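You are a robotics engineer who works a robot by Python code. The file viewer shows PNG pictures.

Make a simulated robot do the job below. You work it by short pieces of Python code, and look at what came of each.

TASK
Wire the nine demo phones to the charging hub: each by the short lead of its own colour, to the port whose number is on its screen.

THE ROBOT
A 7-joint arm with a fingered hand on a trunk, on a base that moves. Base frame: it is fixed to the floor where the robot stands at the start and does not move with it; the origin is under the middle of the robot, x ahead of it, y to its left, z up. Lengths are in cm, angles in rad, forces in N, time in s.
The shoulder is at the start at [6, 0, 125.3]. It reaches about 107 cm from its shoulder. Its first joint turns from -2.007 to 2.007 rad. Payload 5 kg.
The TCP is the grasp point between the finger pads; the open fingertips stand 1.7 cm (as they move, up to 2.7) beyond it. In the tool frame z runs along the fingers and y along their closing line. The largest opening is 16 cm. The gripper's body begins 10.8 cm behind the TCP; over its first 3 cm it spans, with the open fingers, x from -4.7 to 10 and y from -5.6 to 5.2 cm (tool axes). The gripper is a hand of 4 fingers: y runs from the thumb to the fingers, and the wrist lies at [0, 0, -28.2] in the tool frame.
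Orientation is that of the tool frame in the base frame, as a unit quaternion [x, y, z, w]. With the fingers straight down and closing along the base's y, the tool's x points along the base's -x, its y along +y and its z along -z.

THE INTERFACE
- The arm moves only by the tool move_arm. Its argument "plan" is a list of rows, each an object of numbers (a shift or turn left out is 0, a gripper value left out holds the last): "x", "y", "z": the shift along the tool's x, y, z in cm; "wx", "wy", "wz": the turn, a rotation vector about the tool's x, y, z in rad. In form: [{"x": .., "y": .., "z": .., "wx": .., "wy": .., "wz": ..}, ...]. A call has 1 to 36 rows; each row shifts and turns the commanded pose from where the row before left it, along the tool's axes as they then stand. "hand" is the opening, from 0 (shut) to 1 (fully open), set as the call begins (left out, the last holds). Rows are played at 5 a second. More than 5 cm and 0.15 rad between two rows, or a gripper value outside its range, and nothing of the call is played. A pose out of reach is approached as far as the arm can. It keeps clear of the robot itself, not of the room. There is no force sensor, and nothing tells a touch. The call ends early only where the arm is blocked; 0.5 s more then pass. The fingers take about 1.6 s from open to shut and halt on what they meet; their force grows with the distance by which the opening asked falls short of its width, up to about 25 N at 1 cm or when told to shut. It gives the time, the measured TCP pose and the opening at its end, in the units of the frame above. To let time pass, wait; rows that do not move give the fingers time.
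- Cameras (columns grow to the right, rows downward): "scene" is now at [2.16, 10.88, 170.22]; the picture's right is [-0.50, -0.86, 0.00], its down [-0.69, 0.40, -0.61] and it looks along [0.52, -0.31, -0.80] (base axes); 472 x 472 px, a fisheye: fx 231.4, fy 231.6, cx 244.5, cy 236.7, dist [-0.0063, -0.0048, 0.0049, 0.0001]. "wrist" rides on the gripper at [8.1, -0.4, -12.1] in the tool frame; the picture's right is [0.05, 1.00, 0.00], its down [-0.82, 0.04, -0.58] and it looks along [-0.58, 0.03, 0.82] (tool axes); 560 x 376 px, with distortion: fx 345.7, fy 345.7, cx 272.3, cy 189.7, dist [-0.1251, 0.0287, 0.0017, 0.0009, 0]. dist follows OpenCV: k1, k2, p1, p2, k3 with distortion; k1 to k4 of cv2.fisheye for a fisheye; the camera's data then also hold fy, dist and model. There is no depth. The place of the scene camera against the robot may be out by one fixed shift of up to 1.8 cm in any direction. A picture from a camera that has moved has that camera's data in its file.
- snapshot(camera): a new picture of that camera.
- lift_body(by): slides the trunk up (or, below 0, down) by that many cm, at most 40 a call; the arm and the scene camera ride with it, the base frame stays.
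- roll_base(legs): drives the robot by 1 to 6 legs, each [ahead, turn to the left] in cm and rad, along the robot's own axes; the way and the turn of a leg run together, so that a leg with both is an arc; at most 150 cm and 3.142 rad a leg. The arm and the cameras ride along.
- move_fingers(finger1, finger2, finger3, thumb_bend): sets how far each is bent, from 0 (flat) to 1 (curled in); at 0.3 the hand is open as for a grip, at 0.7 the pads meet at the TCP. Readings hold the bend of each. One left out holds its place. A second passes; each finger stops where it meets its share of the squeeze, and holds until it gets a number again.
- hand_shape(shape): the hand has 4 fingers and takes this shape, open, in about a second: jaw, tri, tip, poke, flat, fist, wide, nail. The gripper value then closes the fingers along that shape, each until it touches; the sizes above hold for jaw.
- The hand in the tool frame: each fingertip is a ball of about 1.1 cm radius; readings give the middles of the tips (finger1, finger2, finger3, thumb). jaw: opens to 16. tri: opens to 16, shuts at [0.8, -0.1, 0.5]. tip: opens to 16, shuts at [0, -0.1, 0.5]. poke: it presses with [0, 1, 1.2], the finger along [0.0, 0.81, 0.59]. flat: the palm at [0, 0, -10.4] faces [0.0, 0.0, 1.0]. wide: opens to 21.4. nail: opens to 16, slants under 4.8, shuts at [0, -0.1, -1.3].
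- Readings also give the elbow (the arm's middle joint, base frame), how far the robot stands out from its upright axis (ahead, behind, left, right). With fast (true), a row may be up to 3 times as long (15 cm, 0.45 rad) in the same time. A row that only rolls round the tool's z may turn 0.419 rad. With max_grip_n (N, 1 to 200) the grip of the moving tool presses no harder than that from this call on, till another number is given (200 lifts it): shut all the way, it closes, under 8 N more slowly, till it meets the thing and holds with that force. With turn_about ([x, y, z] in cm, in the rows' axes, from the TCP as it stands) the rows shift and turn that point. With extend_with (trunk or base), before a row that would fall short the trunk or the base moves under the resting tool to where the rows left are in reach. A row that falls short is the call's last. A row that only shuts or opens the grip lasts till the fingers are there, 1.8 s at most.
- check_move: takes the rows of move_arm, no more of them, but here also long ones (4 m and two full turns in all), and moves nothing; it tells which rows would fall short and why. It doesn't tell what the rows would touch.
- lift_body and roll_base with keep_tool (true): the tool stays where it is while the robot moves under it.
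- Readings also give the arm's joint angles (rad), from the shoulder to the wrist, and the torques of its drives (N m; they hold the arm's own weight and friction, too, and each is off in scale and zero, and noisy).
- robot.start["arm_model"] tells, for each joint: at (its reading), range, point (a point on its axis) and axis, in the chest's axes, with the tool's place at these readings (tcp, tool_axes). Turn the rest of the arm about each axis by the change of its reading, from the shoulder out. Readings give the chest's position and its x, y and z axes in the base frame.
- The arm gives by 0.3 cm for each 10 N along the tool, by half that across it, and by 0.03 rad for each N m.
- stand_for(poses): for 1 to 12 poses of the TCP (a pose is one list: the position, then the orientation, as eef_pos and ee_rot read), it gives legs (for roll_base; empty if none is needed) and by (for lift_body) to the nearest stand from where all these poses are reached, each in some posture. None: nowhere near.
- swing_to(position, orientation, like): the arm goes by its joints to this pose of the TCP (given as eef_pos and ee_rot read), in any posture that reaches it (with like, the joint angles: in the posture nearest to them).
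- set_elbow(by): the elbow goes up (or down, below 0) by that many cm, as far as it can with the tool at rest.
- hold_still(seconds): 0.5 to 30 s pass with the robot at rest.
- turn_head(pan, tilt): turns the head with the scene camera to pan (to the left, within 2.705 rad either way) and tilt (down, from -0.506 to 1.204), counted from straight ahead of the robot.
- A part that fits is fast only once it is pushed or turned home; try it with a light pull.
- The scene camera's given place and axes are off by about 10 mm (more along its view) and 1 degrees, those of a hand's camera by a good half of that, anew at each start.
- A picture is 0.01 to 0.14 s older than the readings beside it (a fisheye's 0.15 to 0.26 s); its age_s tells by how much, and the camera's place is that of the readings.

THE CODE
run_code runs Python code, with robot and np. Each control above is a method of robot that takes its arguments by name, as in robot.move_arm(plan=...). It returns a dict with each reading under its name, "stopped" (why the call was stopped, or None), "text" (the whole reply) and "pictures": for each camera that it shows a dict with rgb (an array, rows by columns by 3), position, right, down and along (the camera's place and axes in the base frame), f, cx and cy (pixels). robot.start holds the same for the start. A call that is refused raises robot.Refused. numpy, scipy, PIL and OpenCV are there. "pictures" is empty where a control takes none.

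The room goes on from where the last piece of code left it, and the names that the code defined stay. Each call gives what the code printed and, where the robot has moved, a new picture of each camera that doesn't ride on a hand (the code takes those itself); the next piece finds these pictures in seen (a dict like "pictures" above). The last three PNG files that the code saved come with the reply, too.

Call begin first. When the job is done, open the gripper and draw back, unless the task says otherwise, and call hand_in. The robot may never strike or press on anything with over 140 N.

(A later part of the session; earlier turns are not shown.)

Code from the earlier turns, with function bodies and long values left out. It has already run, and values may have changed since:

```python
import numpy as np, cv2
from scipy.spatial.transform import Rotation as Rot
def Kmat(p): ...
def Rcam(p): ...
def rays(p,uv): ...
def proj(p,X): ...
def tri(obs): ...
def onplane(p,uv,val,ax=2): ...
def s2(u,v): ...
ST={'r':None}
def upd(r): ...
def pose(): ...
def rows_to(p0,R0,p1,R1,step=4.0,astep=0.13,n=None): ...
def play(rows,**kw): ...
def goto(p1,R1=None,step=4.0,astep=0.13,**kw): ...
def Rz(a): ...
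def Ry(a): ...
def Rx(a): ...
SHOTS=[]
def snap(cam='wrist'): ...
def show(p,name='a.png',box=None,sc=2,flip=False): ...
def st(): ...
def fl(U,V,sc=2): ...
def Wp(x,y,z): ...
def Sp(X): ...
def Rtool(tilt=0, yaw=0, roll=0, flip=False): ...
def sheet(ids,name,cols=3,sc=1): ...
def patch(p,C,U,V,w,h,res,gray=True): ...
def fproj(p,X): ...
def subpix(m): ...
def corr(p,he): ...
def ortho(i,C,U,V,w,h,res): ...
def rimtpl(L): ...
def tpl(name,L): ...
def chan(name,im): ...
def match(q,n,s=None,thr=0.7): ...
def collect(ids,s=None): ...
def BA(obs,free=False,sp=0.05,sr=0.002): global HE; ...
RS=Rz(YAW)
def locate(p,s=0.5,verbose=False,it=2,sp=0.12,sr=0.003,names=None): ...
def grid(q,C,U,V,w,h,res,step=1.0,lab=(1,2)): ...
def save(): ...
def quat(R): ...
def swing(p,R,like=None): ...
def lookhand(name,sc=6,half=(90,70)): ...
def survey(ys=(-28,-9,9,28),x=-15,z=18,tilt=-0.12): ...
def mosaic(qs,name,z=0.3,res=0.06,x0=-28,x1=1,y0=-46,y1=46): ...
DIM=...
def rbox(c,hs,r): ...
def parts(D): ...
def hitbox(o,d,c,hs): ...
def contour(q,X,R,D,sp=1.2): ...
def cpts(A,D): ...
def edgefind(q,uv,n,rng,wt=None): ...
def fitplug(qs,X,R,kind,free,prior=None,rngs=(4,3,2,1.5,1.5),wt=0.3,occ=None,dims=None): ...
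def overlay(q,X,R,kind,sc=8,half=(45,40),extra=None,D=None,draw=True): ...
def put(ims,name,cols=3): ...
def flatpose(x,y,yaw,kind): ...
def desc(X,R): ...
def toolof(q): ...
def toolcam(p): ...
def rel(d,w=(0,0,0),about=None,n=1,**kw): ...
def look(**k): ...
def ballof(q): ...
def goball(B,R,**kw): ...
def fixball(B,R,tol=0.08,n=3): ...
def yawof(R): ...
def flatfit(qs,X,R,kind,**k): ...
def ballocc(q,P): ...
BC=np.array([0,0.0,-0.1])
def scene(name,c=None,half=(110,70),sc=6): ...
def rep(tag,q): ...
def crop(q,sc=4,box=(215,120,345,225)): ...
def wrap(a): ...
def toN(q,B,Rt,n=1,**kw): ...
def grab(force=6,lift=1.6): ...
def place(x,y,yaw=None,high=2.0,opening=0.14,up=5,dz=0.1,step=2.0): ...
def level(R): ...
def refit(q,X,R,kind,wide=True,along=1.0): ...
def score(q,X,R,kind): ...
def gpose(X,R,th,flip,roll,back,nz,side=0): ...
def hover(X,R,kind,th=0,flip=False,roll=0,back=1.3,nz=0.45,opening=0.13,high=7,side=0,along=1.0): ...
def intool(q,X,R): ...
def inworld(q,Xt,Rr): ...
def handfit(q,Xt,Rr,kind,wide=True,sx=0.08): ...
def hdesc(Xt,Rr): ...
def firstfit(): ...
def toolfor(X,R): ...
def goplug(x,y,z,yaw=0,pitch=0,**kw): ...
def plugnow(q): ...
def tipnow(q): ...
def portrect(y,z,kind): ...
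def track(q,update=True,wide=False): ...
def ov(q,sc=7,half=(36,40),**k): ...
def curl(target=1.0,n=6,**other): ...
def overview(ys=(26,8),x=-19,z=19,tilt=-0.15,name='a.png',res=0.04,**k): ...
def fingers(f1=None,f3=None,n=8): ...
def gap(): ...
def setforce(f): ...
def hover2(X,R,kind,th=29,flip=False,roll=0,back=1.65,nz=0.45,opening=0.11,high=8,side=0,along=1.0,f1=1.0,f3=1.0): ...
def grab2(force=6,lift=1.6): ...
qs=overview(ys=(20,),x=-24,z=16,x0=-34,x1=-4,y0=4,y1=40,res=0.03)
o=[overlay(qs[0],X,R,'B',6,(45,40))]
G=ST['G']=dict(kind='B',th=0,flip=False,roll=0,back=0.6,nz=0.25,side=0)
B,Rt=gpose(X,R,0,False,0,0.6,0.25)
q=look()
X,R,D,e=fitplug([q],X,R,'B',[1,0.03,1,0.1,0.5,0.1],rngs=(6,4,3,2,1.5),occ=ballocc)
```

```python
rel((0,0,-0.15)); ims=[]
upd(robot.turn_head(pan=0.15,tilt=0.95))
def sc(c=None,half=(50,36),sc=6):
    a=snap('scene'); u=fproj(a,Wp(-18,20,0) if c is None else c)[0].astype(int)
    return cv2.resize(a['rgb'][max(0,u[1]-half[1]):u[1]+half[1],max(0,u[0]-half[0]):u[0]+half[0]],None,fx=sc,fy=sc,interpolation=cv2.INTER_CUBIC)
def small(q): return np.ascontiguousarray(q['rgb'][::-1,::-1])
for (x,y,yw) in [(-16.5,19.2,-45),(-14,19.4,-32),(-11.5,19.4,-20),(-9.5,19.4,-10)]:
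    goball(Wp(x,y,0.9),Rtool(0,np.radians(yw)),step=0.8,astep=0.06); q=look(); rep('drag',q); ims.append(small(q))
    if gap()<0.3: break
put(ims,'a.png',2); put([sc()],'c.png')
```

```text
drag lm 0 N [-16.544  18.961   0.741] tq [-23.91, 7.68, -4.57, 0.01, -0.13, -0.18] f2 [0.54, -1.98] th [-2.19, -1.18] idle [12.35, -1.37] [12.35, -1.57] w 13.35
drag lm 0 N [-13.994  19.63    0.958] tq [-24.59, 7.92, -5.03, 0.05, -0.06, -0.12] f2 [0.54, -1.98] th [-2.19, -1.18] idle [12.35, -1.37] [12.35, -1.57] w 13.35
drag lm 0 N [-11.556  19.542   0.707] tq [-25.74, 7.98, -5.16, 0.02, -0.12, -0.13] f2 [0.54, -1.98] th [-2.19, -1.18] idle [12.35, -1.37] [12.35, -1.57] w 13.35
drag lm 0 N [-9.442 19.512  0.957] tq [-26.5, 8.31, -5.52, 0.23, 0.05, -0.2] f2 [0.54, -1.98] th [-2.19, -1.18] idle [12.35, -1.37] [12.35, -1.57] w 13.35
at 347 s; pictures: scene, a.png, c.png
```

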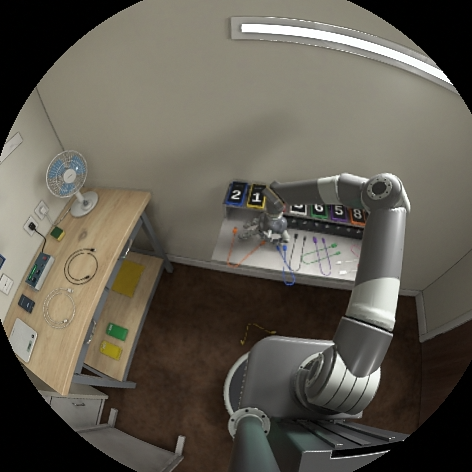

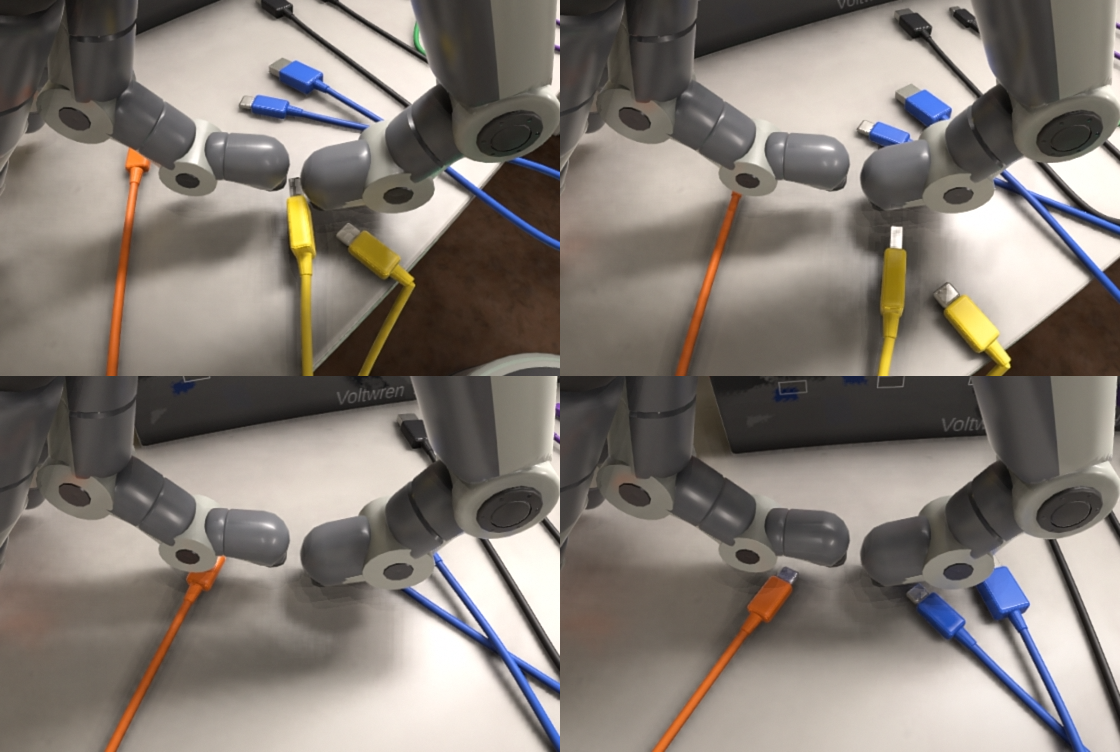

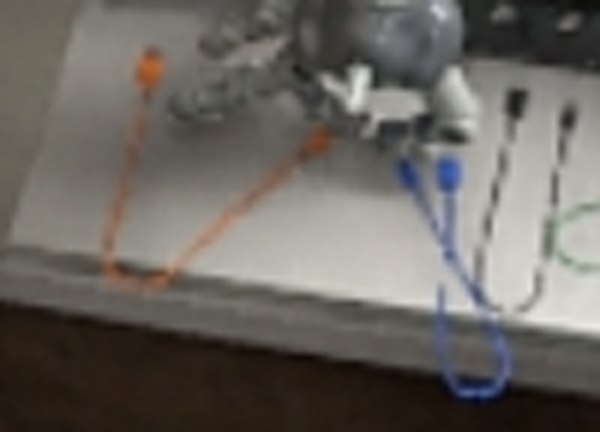

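```python
a=snap('scene'); print('yellow on floor', Sp(onplane(a,[(243,343),(275,333),(250,325)],0.3)))
goball(Wp(-13,14,9),Rtool(0.3,0),step=3)
upd(robot.hand_shape(shape='nail')); play([{}],hand=0.12,max_grip_n=200)
X,R=flatpose(-10.0,12.8,np.radians(4),'B'); X,R,D,e=refit(qs[0],X,R,'B'); print(desc(X,R),e)
X,R=hover(X,R,'B',th=35,roll=5.3,back=1.1,nz=0.55,opening=0.12,along=0.3)
```

```text
yellow on floor [[-42.012  23.922 -84.729]
 [-30.991   2.089 -84.729]
 [-27.575  21.19  -84.729]]
pos [-10.244  12.841   0.398] yaw 2.4 pitch(down+) 3.5 roll -0.1 8.569120628191532
far  pos [-10.239  12.912   0.382] yaw 5.9 pitch(down+) 4.2 roll 0.1 9.62
near pos [-10.223  12.939   0.377] yaw 6.3 pitch(down+) 4.1 roll -0.1 9.21
hover lm 7 N [-11.246  12.612   1.396] tq [-21.33, 7.32, -2.06, -0.51, 0.15, -0.09] f2 [2.04, -1.19] th [-2.27, -1.39] idle [12.36, -1.46] [12.47, -1.5] w 1.95
at 354 s; pictures: scene, a.png, b.png
```

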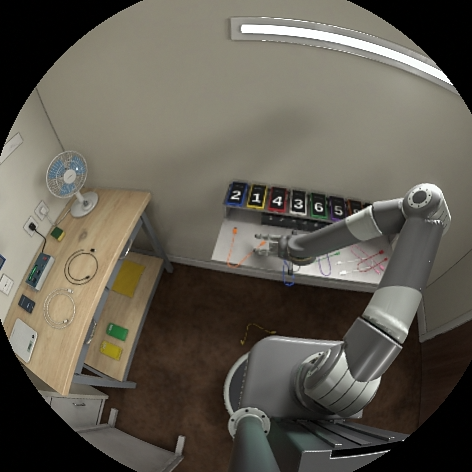

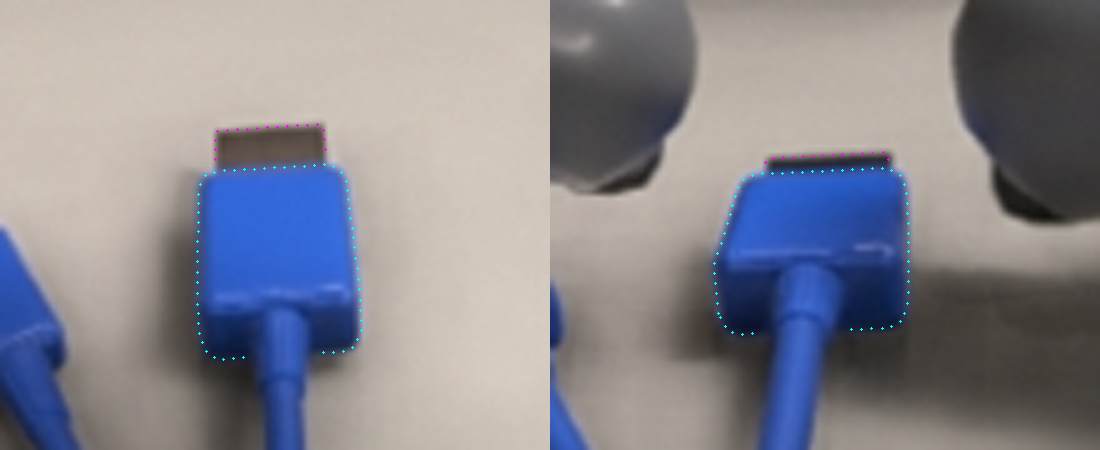

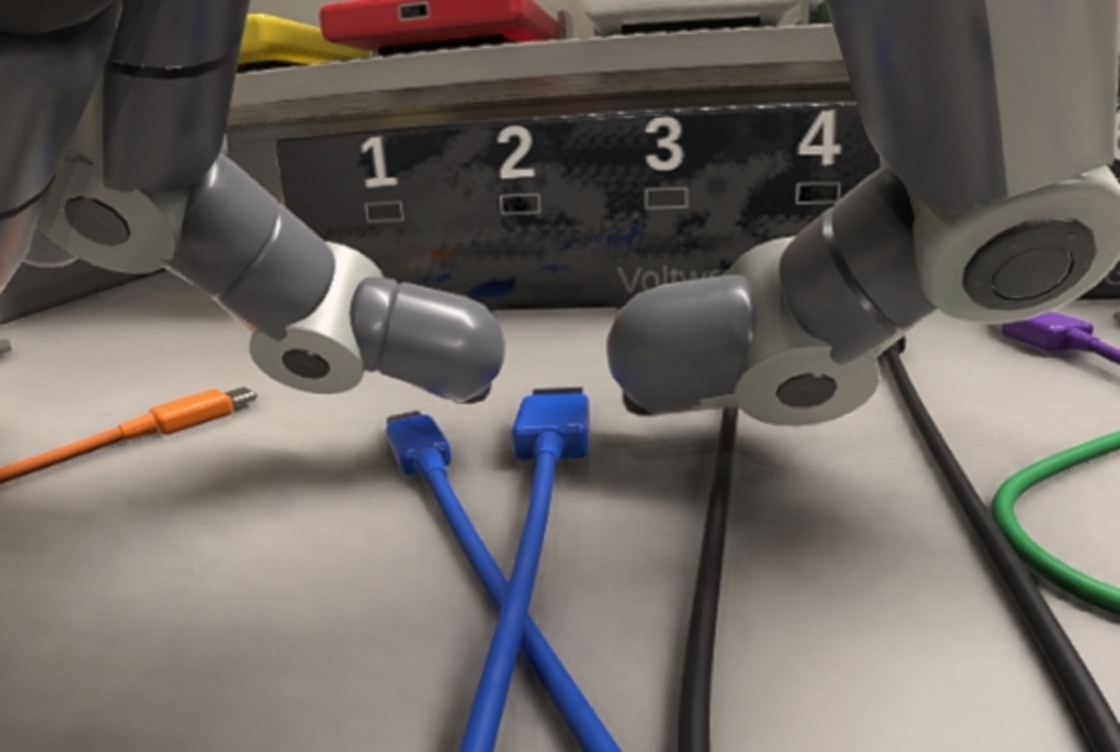

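```python
G=ST['G']; G['th']=34; G['roll']=5.0; G['nz']=0.52
grab(6); firstfit()
def tipx():
    G=ST['G']; D=DIM[G['kind']]
    return min((G['Xt']+G['Rr']@np.array([D['l'],a*D['w']/2,D['h']/2]))[0] for a in(-1,1))
print('tip x',tipx())
```

```text
down lm 8 N [-11.273  12.875   0.625] tq [-19.49, 6.39, -0.96, -0.34, 0.16, -0.09] f2 [2.04, -1.19] th [-2.27, -1.39] idle [12.36, -1.46] [12.47, -1.5] w 1.97
shut lm 6 N [-11.372  12.996   0.609] tq [-20.28, 5.65, -1.85, -0.27, 0.63, -0.24] f2 [1.43, -1.22] th [-1.85, -1.43] idle [11.9, -0.99] [11.74, -0.82] w 0.91
lift lm 7 N [-11.377  12.95    2.14 ] tq [-20.36, 6.76, -2.49, -0.66, 0.28, -0.11] f2 [1.38, -1.12] th [-1.85, -1.43] idle [10.55, 0.01] [11.25, -0.35] w 0.69
before in tool [-0.732 -0.078  0.701] tilt 38.6 yaw -0.2 roll -5.5
in tool [-0.808 -0.108  0.622] tilt 34.6 yaw -1.8 roll -3.6 | pos [-10.294  13.022   0.456] yaw 4.6 pitch(down+) 0.6 roll 2.1 8.74
in tool [-0.769 -0.086  0.701] tilt 34.8 yaw -2.2 roll -3.2 | pos [-10.29   13.007   1.905] yaw 4.3 pitch(down+) 0.7 roll 2.2 9.65
tip x -1.6449151588962199
at 357 s; pictures: scene, c.png, b.png, a.png
```

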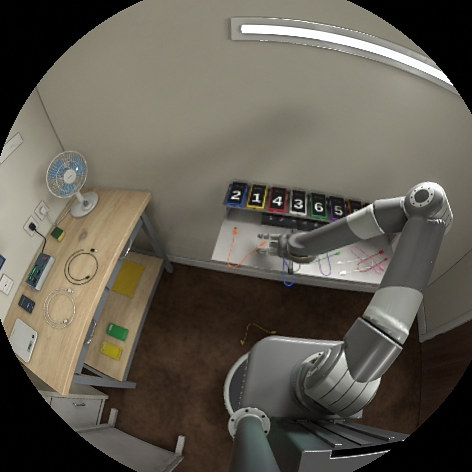

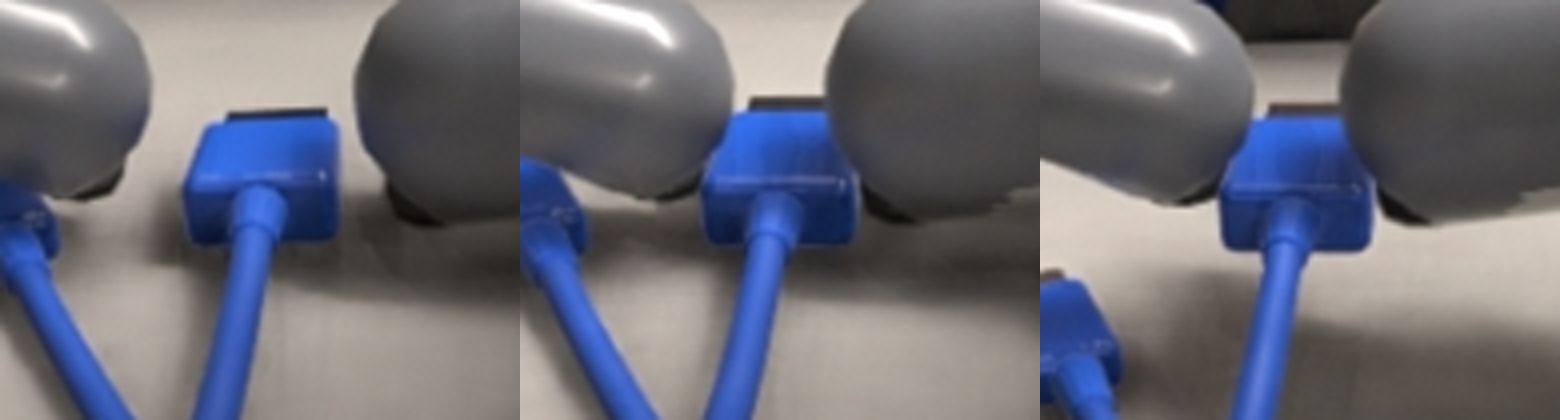

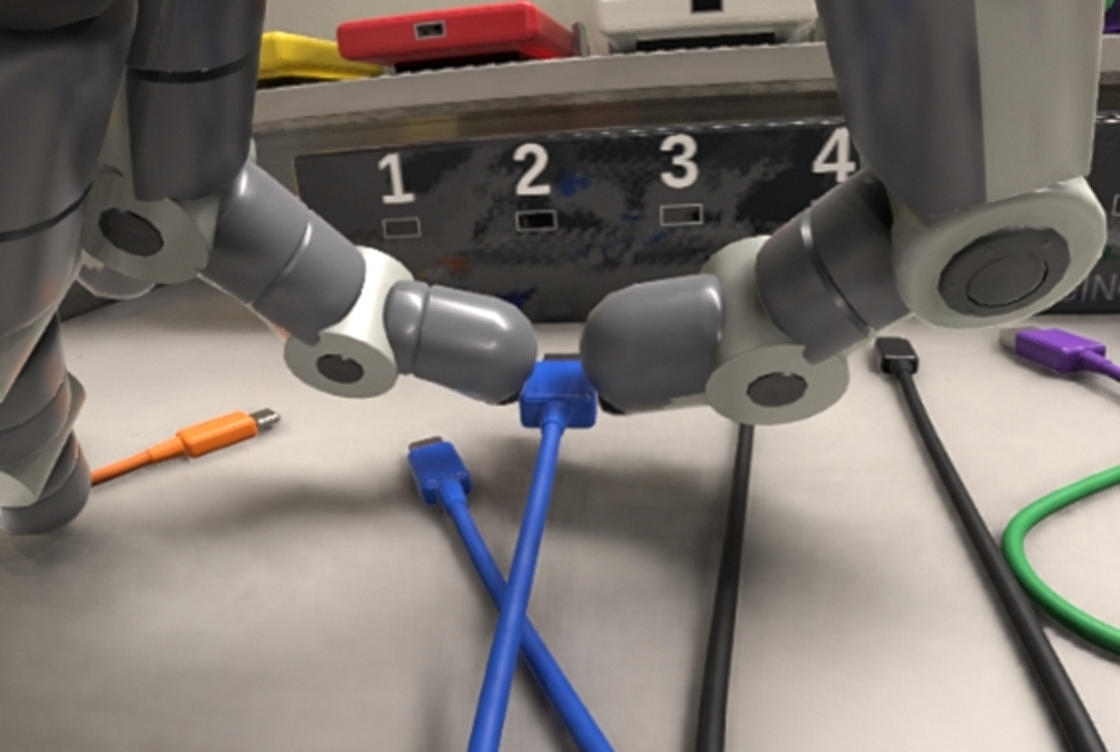

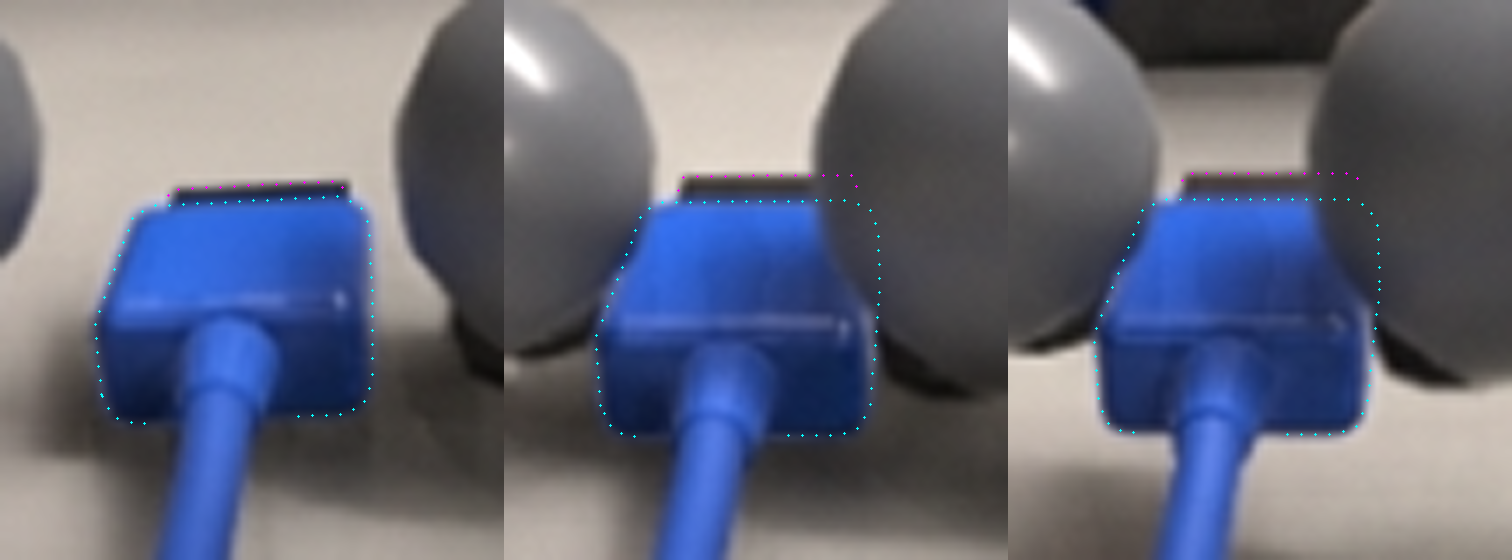

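```python
def curl3(n=14):
    ft0=np.array(ST['r']['fingertips'])
    for i in range(n):
        kw=dict(finger3=1.0)
        if ST['r']['bend'][0]>0.04: kw['finger1']=0.0
        r=upd(robot.move_fingers(**kw)); ft=np.array(r['fingertips'])
        d=abs(ft-ft0)[[1,3]].max()
        if d>0.35: print('pinch moved!',r['fingertips']); return False
        if r['bend'][2]>=0.98: break
    print('curled in',i+1,r['bend'],r['fingertips'][2],gap()); return True
G['port']=(15.6,4.0)
rel((0.5,0,1.0),hand=0.0,max_grip_n=10)
ok=curl3(); q=look(); rep('curl',q); track(q); o=[ov(q)]
if ok:
    goplug(-6,15.6,4,0,step=2); q=look(verbose=True); track(q,False); o.append(ov(q))
    goplug(-2.5,15.6,4,0,step=2); q=look(verbose=True); track(q,False); o.append(ov(q)); print(desc(*tipnow(q)))
put(o,'a.png'); show(q,'b.png',flip=True)
```

```text
curled in 14 [0.0, 0.74, 0.96, 0.6] [-3.0, -2.6, -4.41] 0.96
curl lm 3 N [-10.77   13.065   3.156] tq [-20.83, 7.1, -2.83, -0.56, 0.21, -0.13] f2 [1.23, -1.32] th [-2.03, -1.27] idle [12.58, -1.64] [-2.6, -4.41] w 13.47
  track in tool [-0.794 -0.16   0.661] tilt 42.4 yaw -0.6 roll -0.5 tip shift [-0.008 -0.044 -0.076] 6.73
loc 167 2 ['N1', 'P3'] [-0.051 -0.082  0.01 ] [ 0.948 -0.564  0.468] rms 0.00
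  track in tool [-0.792 -0.155  0.664] tilt 42.8 yaw 1.4 roll 0.5 tip shift [-0.     0.037 -0.009] 6.17
loc 168 1 ['H3'] [-0.014  0.07  -0.009] [-0.69  -0.211 -0.391] rms 0.00
  track in tool [-0.756 -0.176  0.702] tilt 43.4 yaw -0.8 roll 3.0 tip shift [-0.    -0.019 -0.071] 5.89
pos [-1.555 15.535  3.826] yaw -0.2 pitch(down+) 0.0 roll -0.1
at 375 s; pictures: scene, a.png, b.png
```

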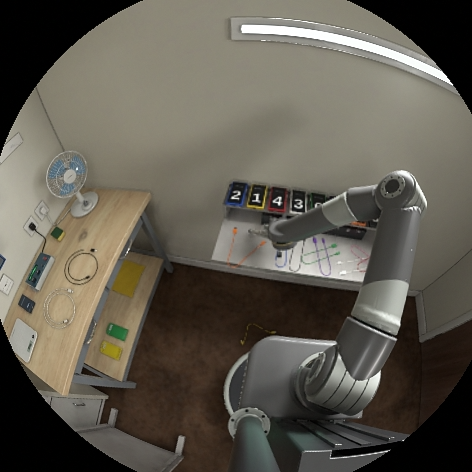

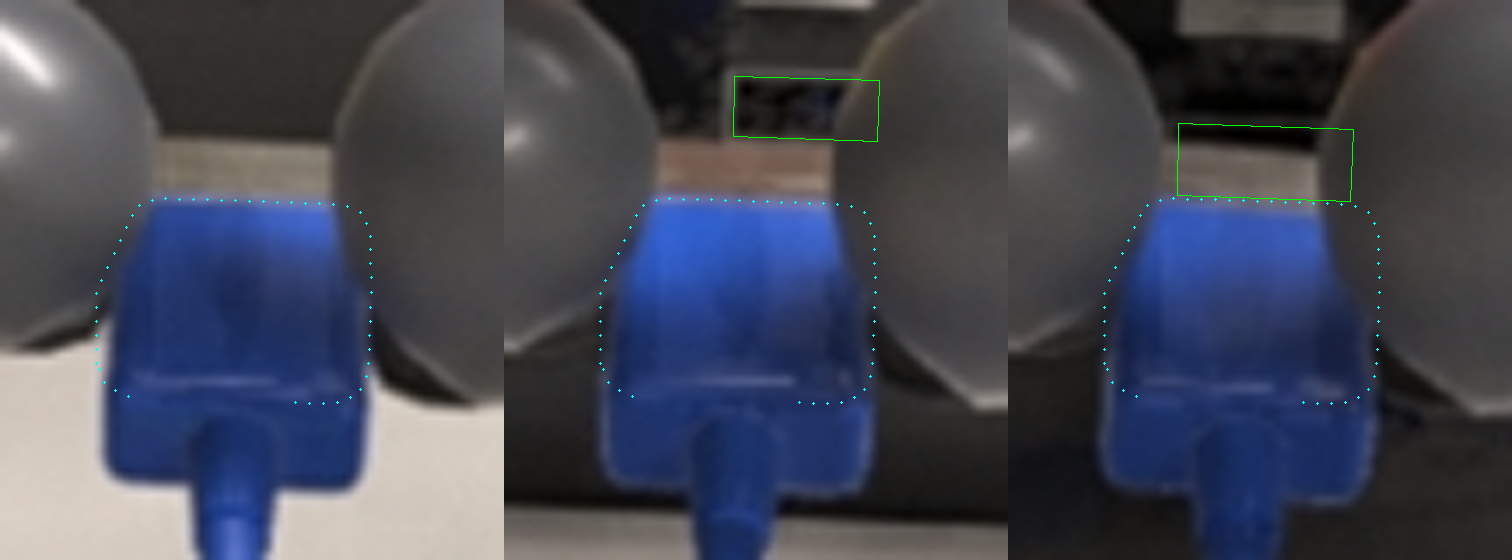

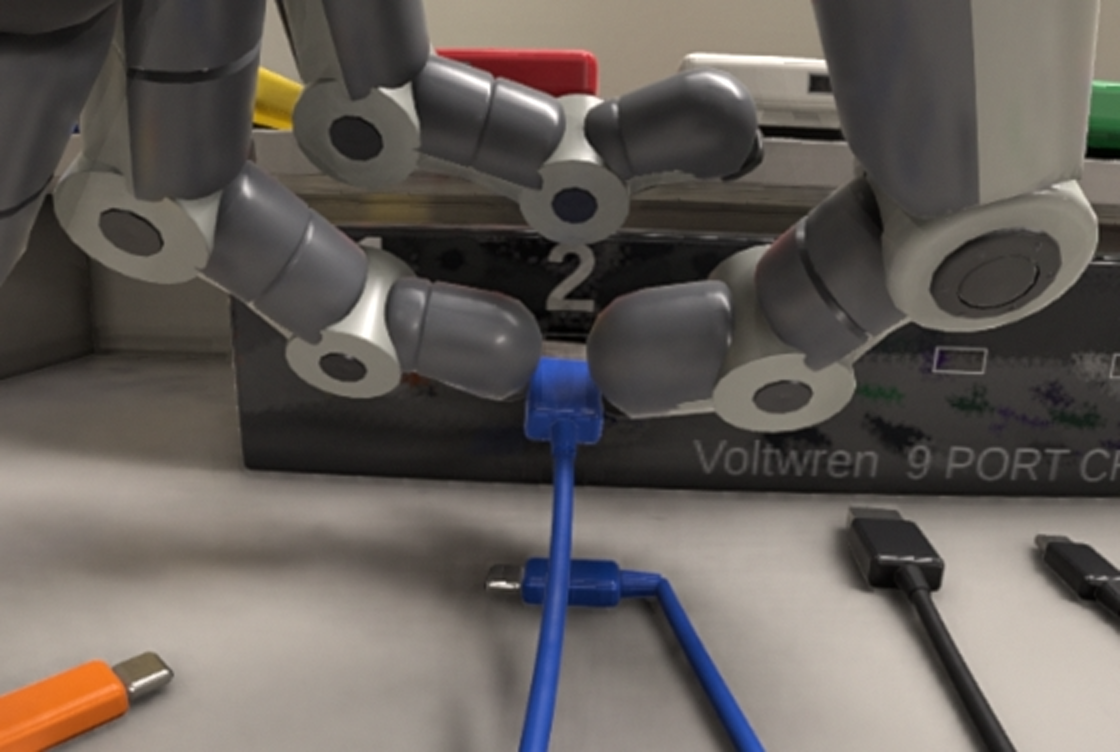

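```python
def widefit(q,Xt,Rr,kind,pitches=(-0.4,-0.3,-0.2,-0.1,0,0.1),sx=0.08):
    best=None
    for pt in pitches:
        R2=Rr@Ry(pt); X2=BC+Rr@Ry(pt)@Rr.T@(Xt-BC)
        r=handfit(q,X2,R2,kind,wide=False,sx=sx); r=handfit(q,r[0],r[1],kind,wide=False,sx=0.03)
        if best is None or r[4]>best[4]: best=r
    return best
G=ST['G']; q2=G['q'][2]
Xt0,Rr0=np.array([-0.769,-0.086,0.701]),np.diag([-1.,1,-1])@Rot.from_euler('YZX',[34.8,-2.2,-3.2],degrees=True).as_matrix()
qc=locate(SHOTS[166]); r=widefit(qc,Xt0,Rr0,'B'); print(hdesc(r[0],r[1]),r[4]); G['Xt'],G['Rr']=r[0],r[1]; print(tipx())
put([ov(qc)],'a.png')
goball(Wp(-7,14.5,3.5),Rtool(0.45,0.05,0.05),step=2)
goplug(-10.5,13,1.5,5,step=1.5); rep('over',look())
goplug(-10.5,13,0.55,5,step=1); rep('down',look())
def release(n=1):
    for i in range(n): r=upd(robot.move_fingers(finger2=0.0,thumb_bend=0.0))
    print('released',r['fingertips'],gap())
release(); q=look(); show(q,'b.png',flip=True)
rel((-0.5,0,7),n=3)
```

```text
in tool [-0.908 -0.087  0.65 ] tilt 21.7 yaw 2.4 roll 2.1 9.347510416069731
-1.8516427534063489
over lm 0 N [-11.646  13.101   1.974] tq [-22.6, 6.58, -4.32, -0.33, -0.03, -0.14] f2 [1.23, -1.32] th [-1.91, -1.2] idle [12.58, -1.64] [-2.6, -4.41] w 13.32
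down lm 0 N [-11.806  13.051   1.1  ] tq [-20.28, 5.57, -2.76, -0.28, -0.06, -0.32] f2 [1.23, -1.32] th [-2.02, -1.28] idle [12.72, -1.75] [-2.6, -4.41] w 13.53
released [[2.97, 12.72, -1.75], [0.08, 2.75, -0.74], [-3.03, -2.63, -4.98], [0.05, -4.25, -0.52]] 4.7
at 381 s; pictures: scene, a.png, b.png
```

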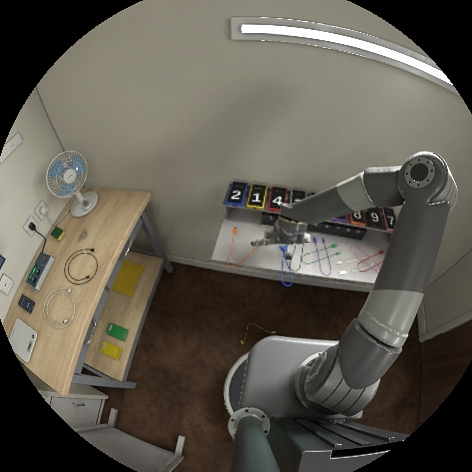

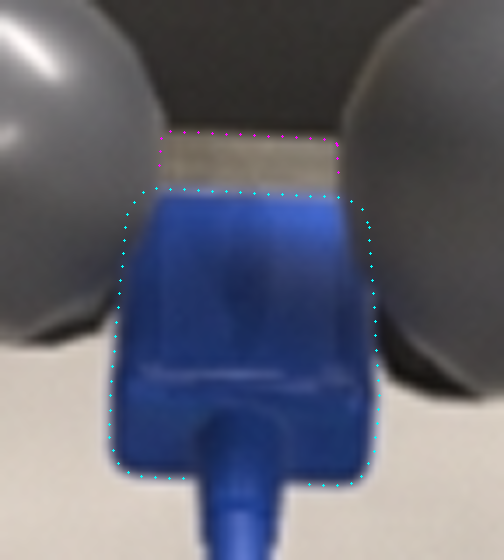

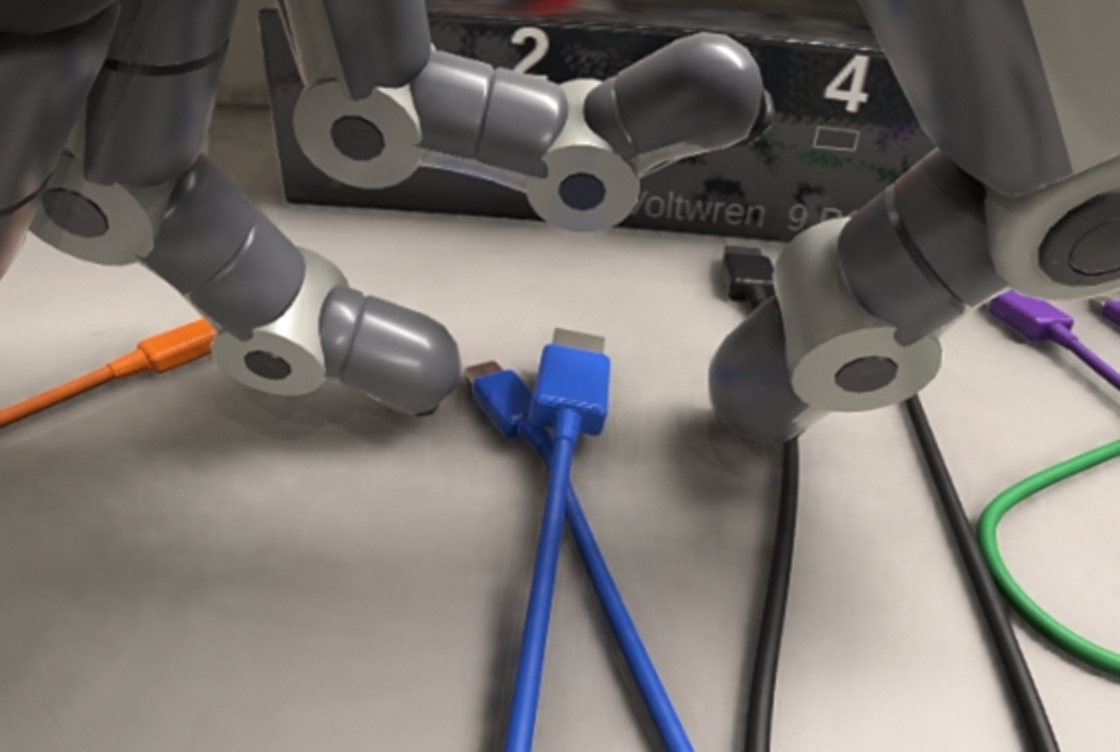

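```python
rel((-3,0,5),n=2)
qs=overview(ys=(16,),x=-20,z=15,x0=-30,x1=0,y0=-2,y1=36,res=0.03)
```

```text
at 389 s; pictures: scene, a.png
```

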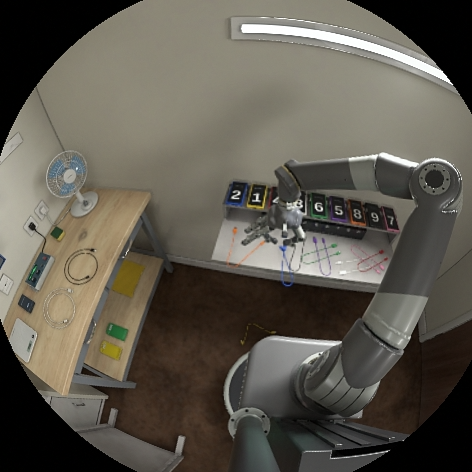

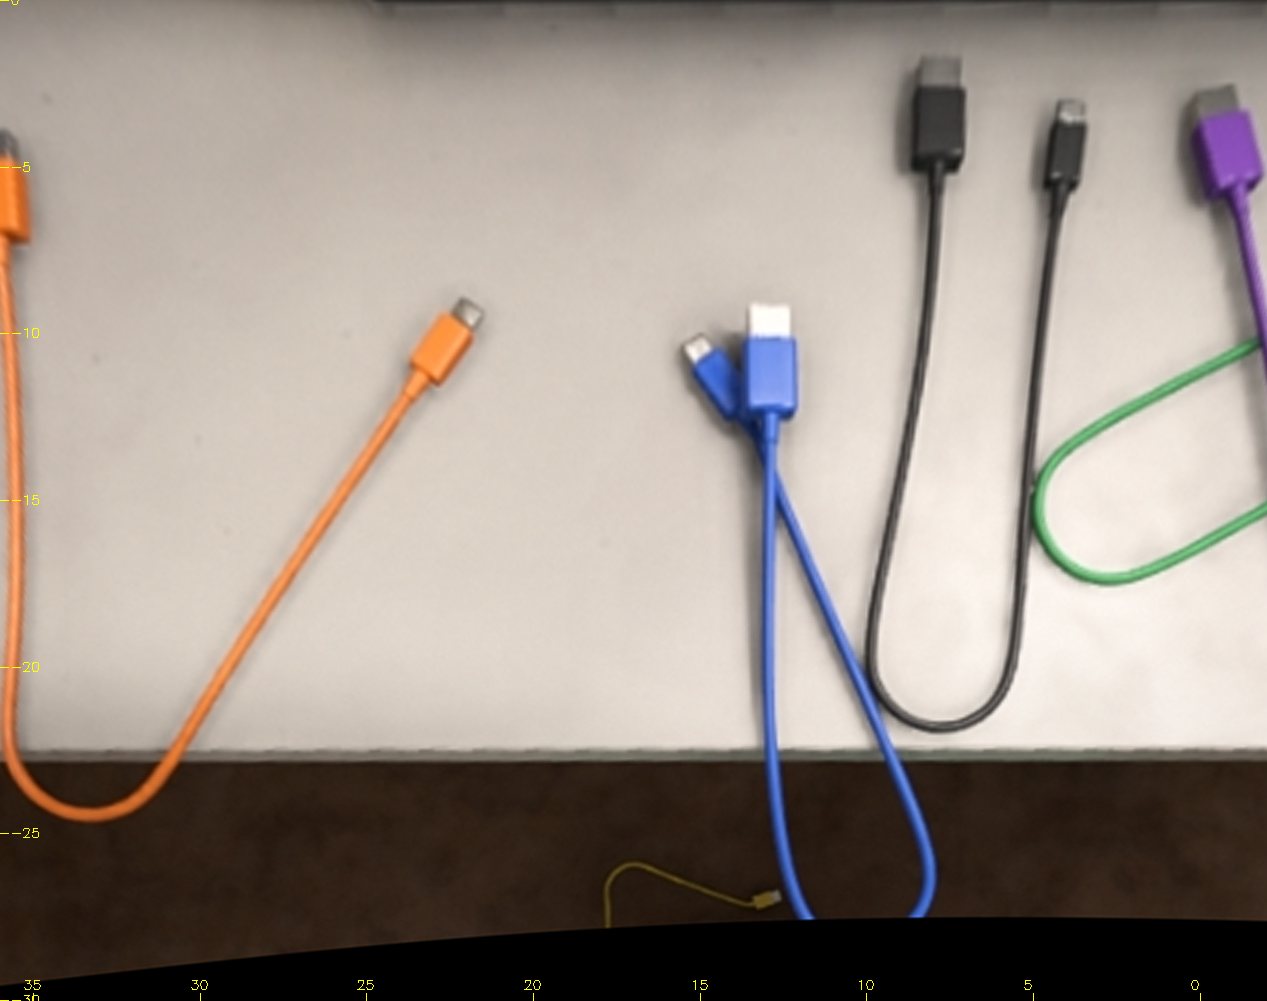

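```python
X,R=flatpose(-9.8,22.2,np.radians(-35),'S'); X,R,D,e=refit(qs[0],X,R,'S'); print(desc(X,R),e)
X,R=hover(X,R,'S',th=7,roll=1.5,back=1.1,nz=0.2,opening=0.09,along=0.3)
grab(5); firstfit()
```

```text
pos [-9.707 22.218  0.304] yaw -31.9 pitch(down+) 5.8 roll 0.3 8.535063100450449
far  pos [-9.665 22.187  0.305] yaw -35.1 pitch(down+) 4.4 roll -0.2 8.92
near pos [-9.715 22.22   0.303] yaw -34.9 pitch(down+) 3.0 roll 0.2 8.79
hover lm 1 N [-10.817  22.86    1.04 ] tq [-26.21, 6.88, -6.06, -0.17, -0.12, -0.11] f2 [1.83, -1.08] th [-1.91, -1.36] idle [12.19, -1.14] [12.53, -1.53] w 1.39
down lm 0 N [-10.508  22.657   0.231] tq [-25.65, 6.58, -6.14, -0.13, -0.1, -0.13] f2 [1.83, -1.08] th [-1.91, -1.36] idle [12.41, -1.42] [12.53, -1.53] w 1.39
shut lm 0 N [-10.442  22.768   0.259] tq [-25.24, 5.66, -4.87, -0.14, 0.39, -0.18] f2 [1.06, -1.23] th [-1.62, -1.38] idle [11.85, -0.94] [11.34, -0.5] w 0.32
lift lm 1 N [-10.288  22.925   1.687] tq [-25.99, 6.52, -6.52, 0.03, 0.0, -0.18] f2 [1.06, -1.23] th [-1.62, -1.38] idle [10.28, 0.1] [10.01, 0.14] w 0.33
before in tool [-0.978 -0.043 -0.08 ] tilt 10.8 yaw 0.4 roll -1.9
in tool [-1.006 -0.079 -0.201] tilt 7.4 yaw -0.3 roll -3.5 | pos [-9.684 22.13   0.472] yaw -35.3 pitch(down+) 0.8 roll -1.4 7.0
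in tool [-1.017 -0.082 -0.186] tilt 7.7 yaw -0.4 roll -3.7 | pos [-9.521 22.278  1.888] yaw -35.5 pitch(down+) 1.0 roll -2.0 7.7
at 395 s; pictures: scene, c.png, b.png, a.png
```

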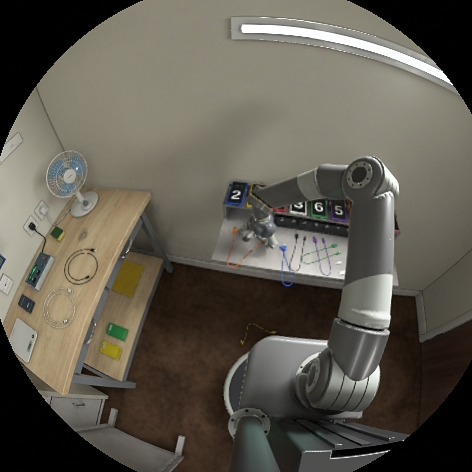

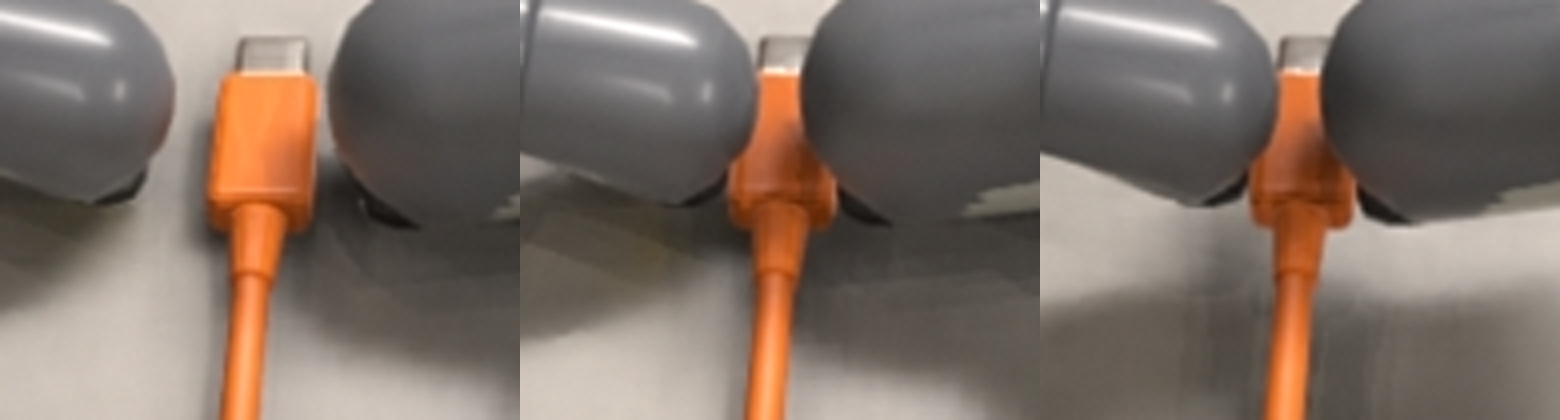

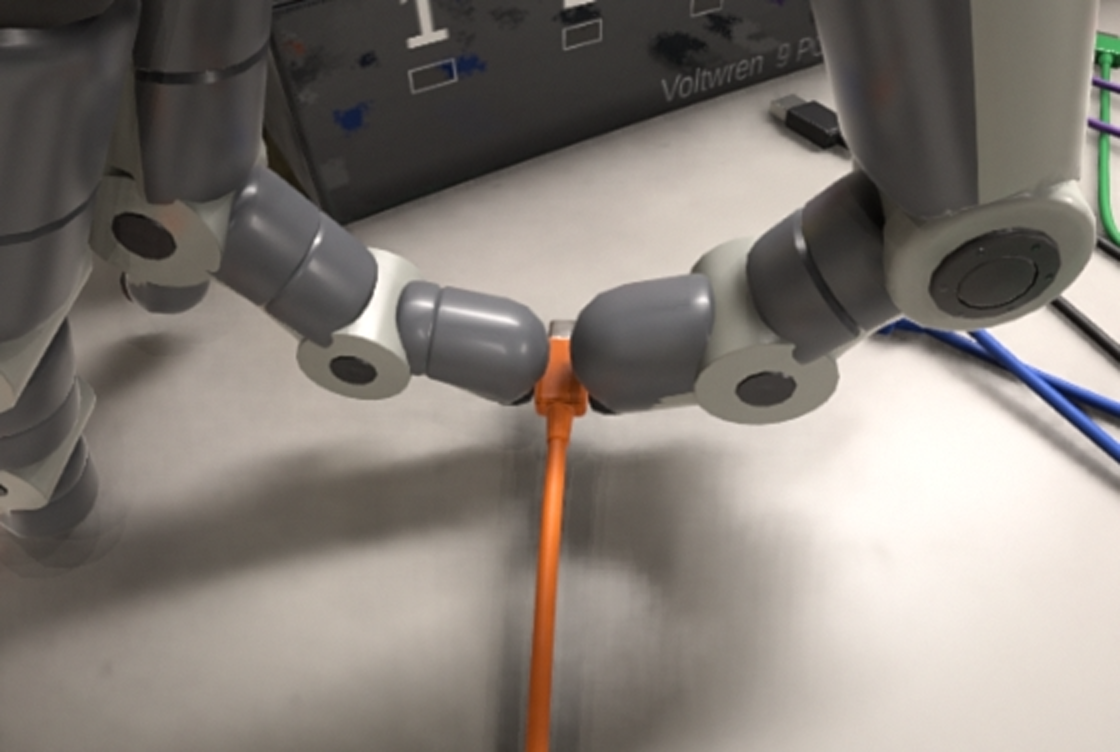

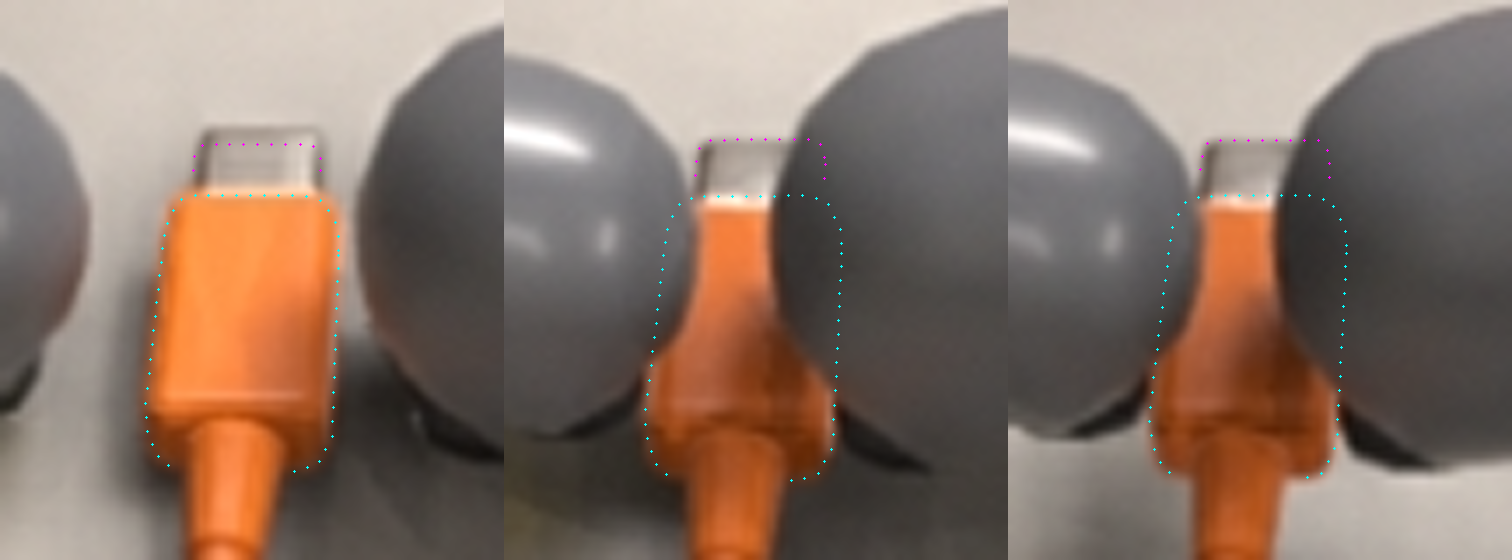

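```python
DIM['S']['l']=0.72
rel((0,0,2),n=2); ims=[crop(look(),3)]
for i in range(4):
    upd(robot.move_fingers(finger1=0.0,finger3=0.0)); q=look(); rep('flat',q); ims.append(crop(q,3))
    if max(ST['r']['bend'][0],ST['r']['bend'][2])<0.04: break
def carry(x,y,yaw,high=3.0,step=2.5):
    G=ST['G']; R=Rtool(np.radians(G['th']),wrap(np.radians(yaw)+(np.pi if G['flip'] else 0)),np.radians(G['roll'])); G['Rp']=R; G['xy']=(x,y)
    goball(Wp(x,y,high),R,step=step,astep=0.1); q=look(); rep('over',q); return q
def down(opening=0.12,up=5,dz=0.08):
    G=ST['G']; x,y=G['xy']; R=G['Rp']
    toN(ST['q'],Wp(x,y,G['nz']+0.6),R,n=2); q=look(); toN(q,Wp(x,y,G['nz']+dz),R); q=look(); rep('placed',q)
    play([{}],hand=opening,max_grip_n=200); rel((0,0,up),n=3); return look()
q=carry(-6.3,31.6,-5); ims.append(crop(q,3))
q=down(); show(q,'b.png',flip=True); put(ims,'a.png',4)
```

```text
flat lm 4 N [-10.45   22.932   3.624] tq [-25.92, 6.96, -6.51, -0.1, -0.12, -0.13] f2 [1.06, -1.23] th [-1.62, -1.38] idle [11.19, -0.51] [11.01, -0.36] w 11.66
flat lm 4 N [-10.454  22.934   3.626] tq [-25.97, 6.62, -6.54, -0.12, -0.12, -0.15] f2 [1.06, -1.23] th [-1.62, -1.38] idle [12.22, -1.21] [11.89, -1.06] w 12.55
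flat lm 4 N [-10.453  22.932   3.626] tq [-25.95, 6.91, -6.44, -0.07, -0.09, -0.16] f2 [1.06, -1.23] th [-1.62, -1.38] idle [12.22, -1.21] [12.37, -1.35] w 12.56
over lm 0 N [-6.53  31.585  3.15 ] tq [-28.07, 7.3, -7.17, -0.08, -0.25, -0.16] f2 [1.06, -1.23] th [-1.62, -1.38] idle [12.22, -1.21] [12.37, -1.35] w 12.56
placed lm 0 N [-6.404 31.826  0.249] tq [-29.47, 7.56, -6.75, -0.09, -0.25, -0.12] f2 [1.06, -1.23] th [-1.62, -1.38] idle [12.22, -1.21] [12.37, -1.35] w 12.55
at 404 s; pictures: scene, b.png, a.png
```

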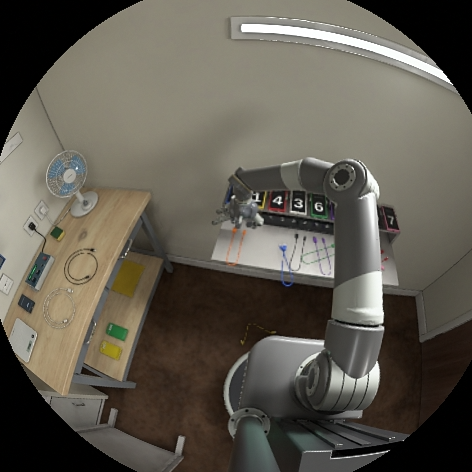

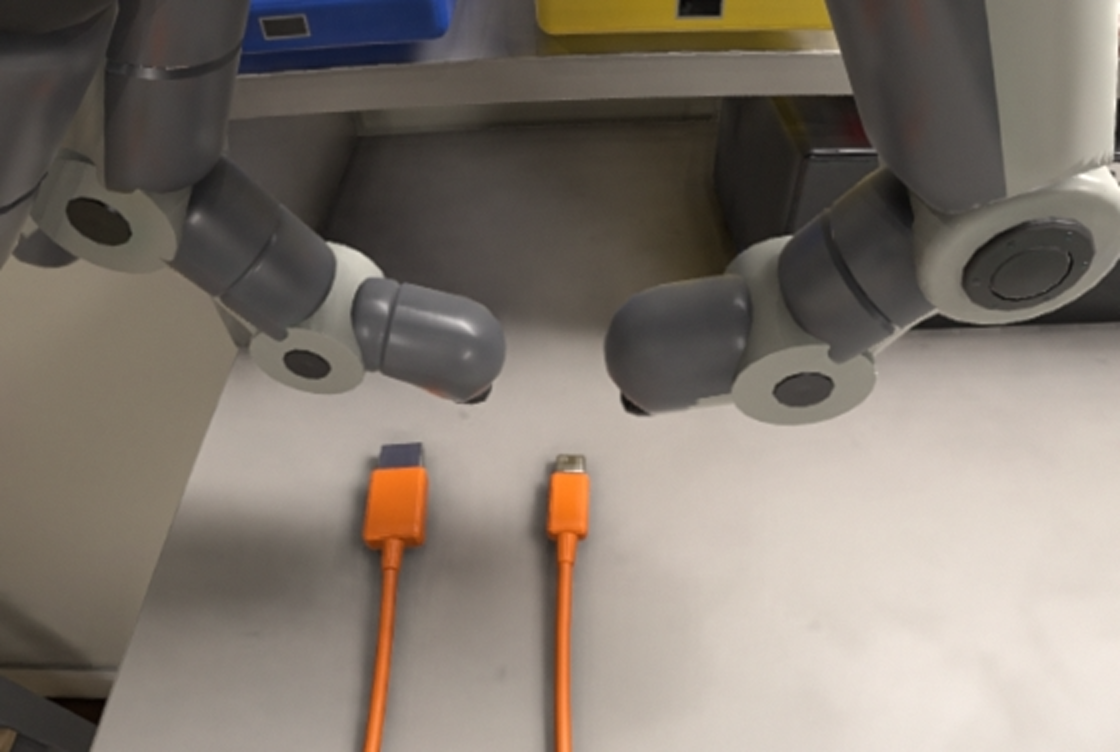

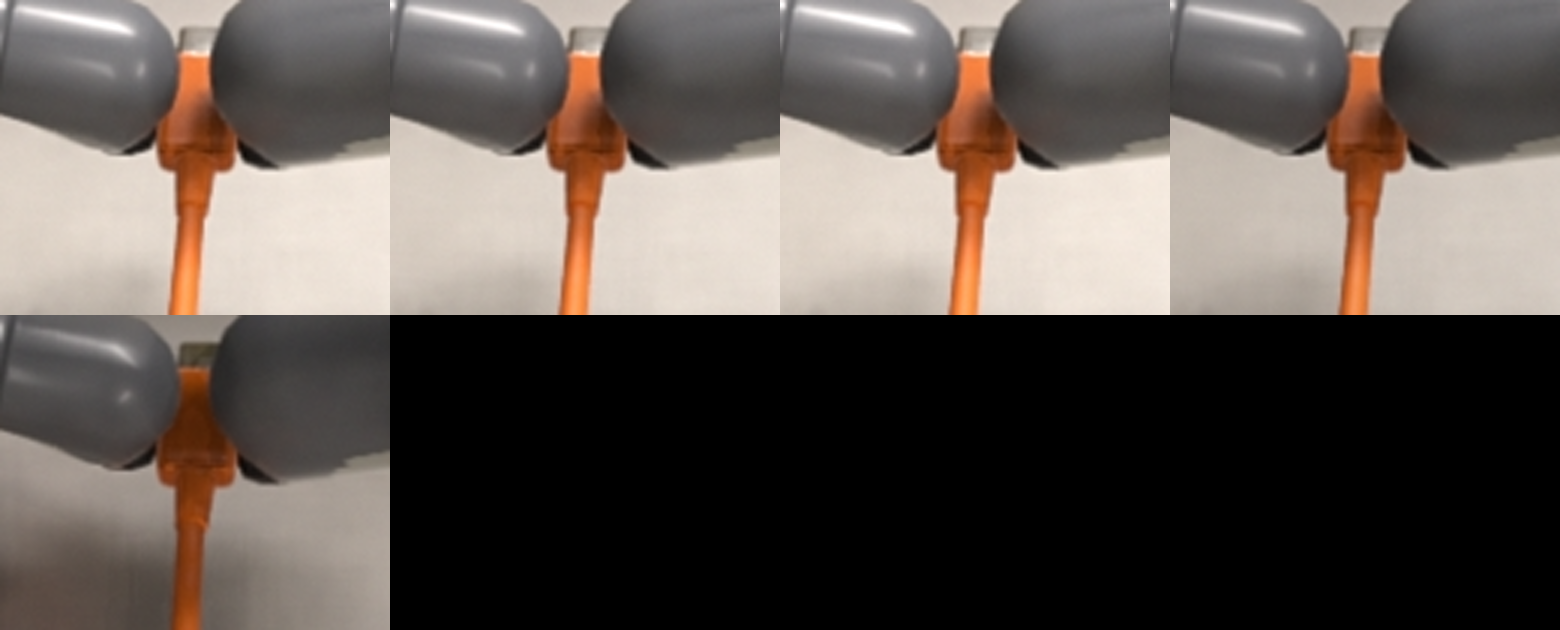

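```python
def flatten(n=5):
    for i in range(n):
        upd(robot.move_fingers(finger1=0.0,finger3=0.0))
        if max(ST['r']['bend'][0],ST['r']['bend'][2])<0.04: break
goball(Wp(-12,18,9),Rtool(0.2,0))
X,R=flatpose(-10.2,12.9,np.radians(1),'B'); X,R,D,e=refit(qs[0],X,R,'B'); print(desc(X,R),e)
X,R=hover(X,R,'B',th=10,roll=1.5,back=0.9,nz=0.55,opening=0.115,along=0.3)
grab(5)
```

```text
pos [-10.272  12.896   0.385] yaw 0.9 pitch(down+) 0.7 roll -0.0 8.549573347747499
far  pos [-10.214  13.014   0.379] yaw 1.4 pitch(down+) 2.7 roll 0.3 7.83
near pos [-10.003  13.033   0.39 ] yaw 0.7 pitch(down+) -4.8 roll 0.2 6.67
hover lm 3 N [-11.149  12.893   1.319] tq [-24.15, 6.62, -4.99, -0.13, -0.29, -0.1] f2 [1.93, -1.06] th [-2.18, -1.4] idle [12.46, -1.45] [12.53, -1.46] w 1.82
down lm 0 N [-11.041  13.094   0.524] tq [-23.46, 5.39, -4.83, -0.13, -0.1, -0.11] f2 [1.97, -1.25] th [-2.18, -1.4] idle [12.46, -1.45] [12.53, -1.46] w 1.85
shut lm 0 N [-11.035  13.051   0.494] tq [-23.8, 6.3, -4.47, 0.02, -0.19, -0.19] f2 [1.54, -1.38] th [-1.78, -1.36] idle [11.63, -0.77] [11.46, -0.73] w 1.06
lift lm 3 N [-10.976  13.072   1.952] tq [-23.29, 6.79, -5.51, -0.05, -0.18, -0.19] f2 [1.44, -1.15] th [-1.69, -1.37] idle [10.48, 0.04] [10.43, 0.02] w 0.92
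at 410 s; pictures: scene, a.png, c.png, b.png
```

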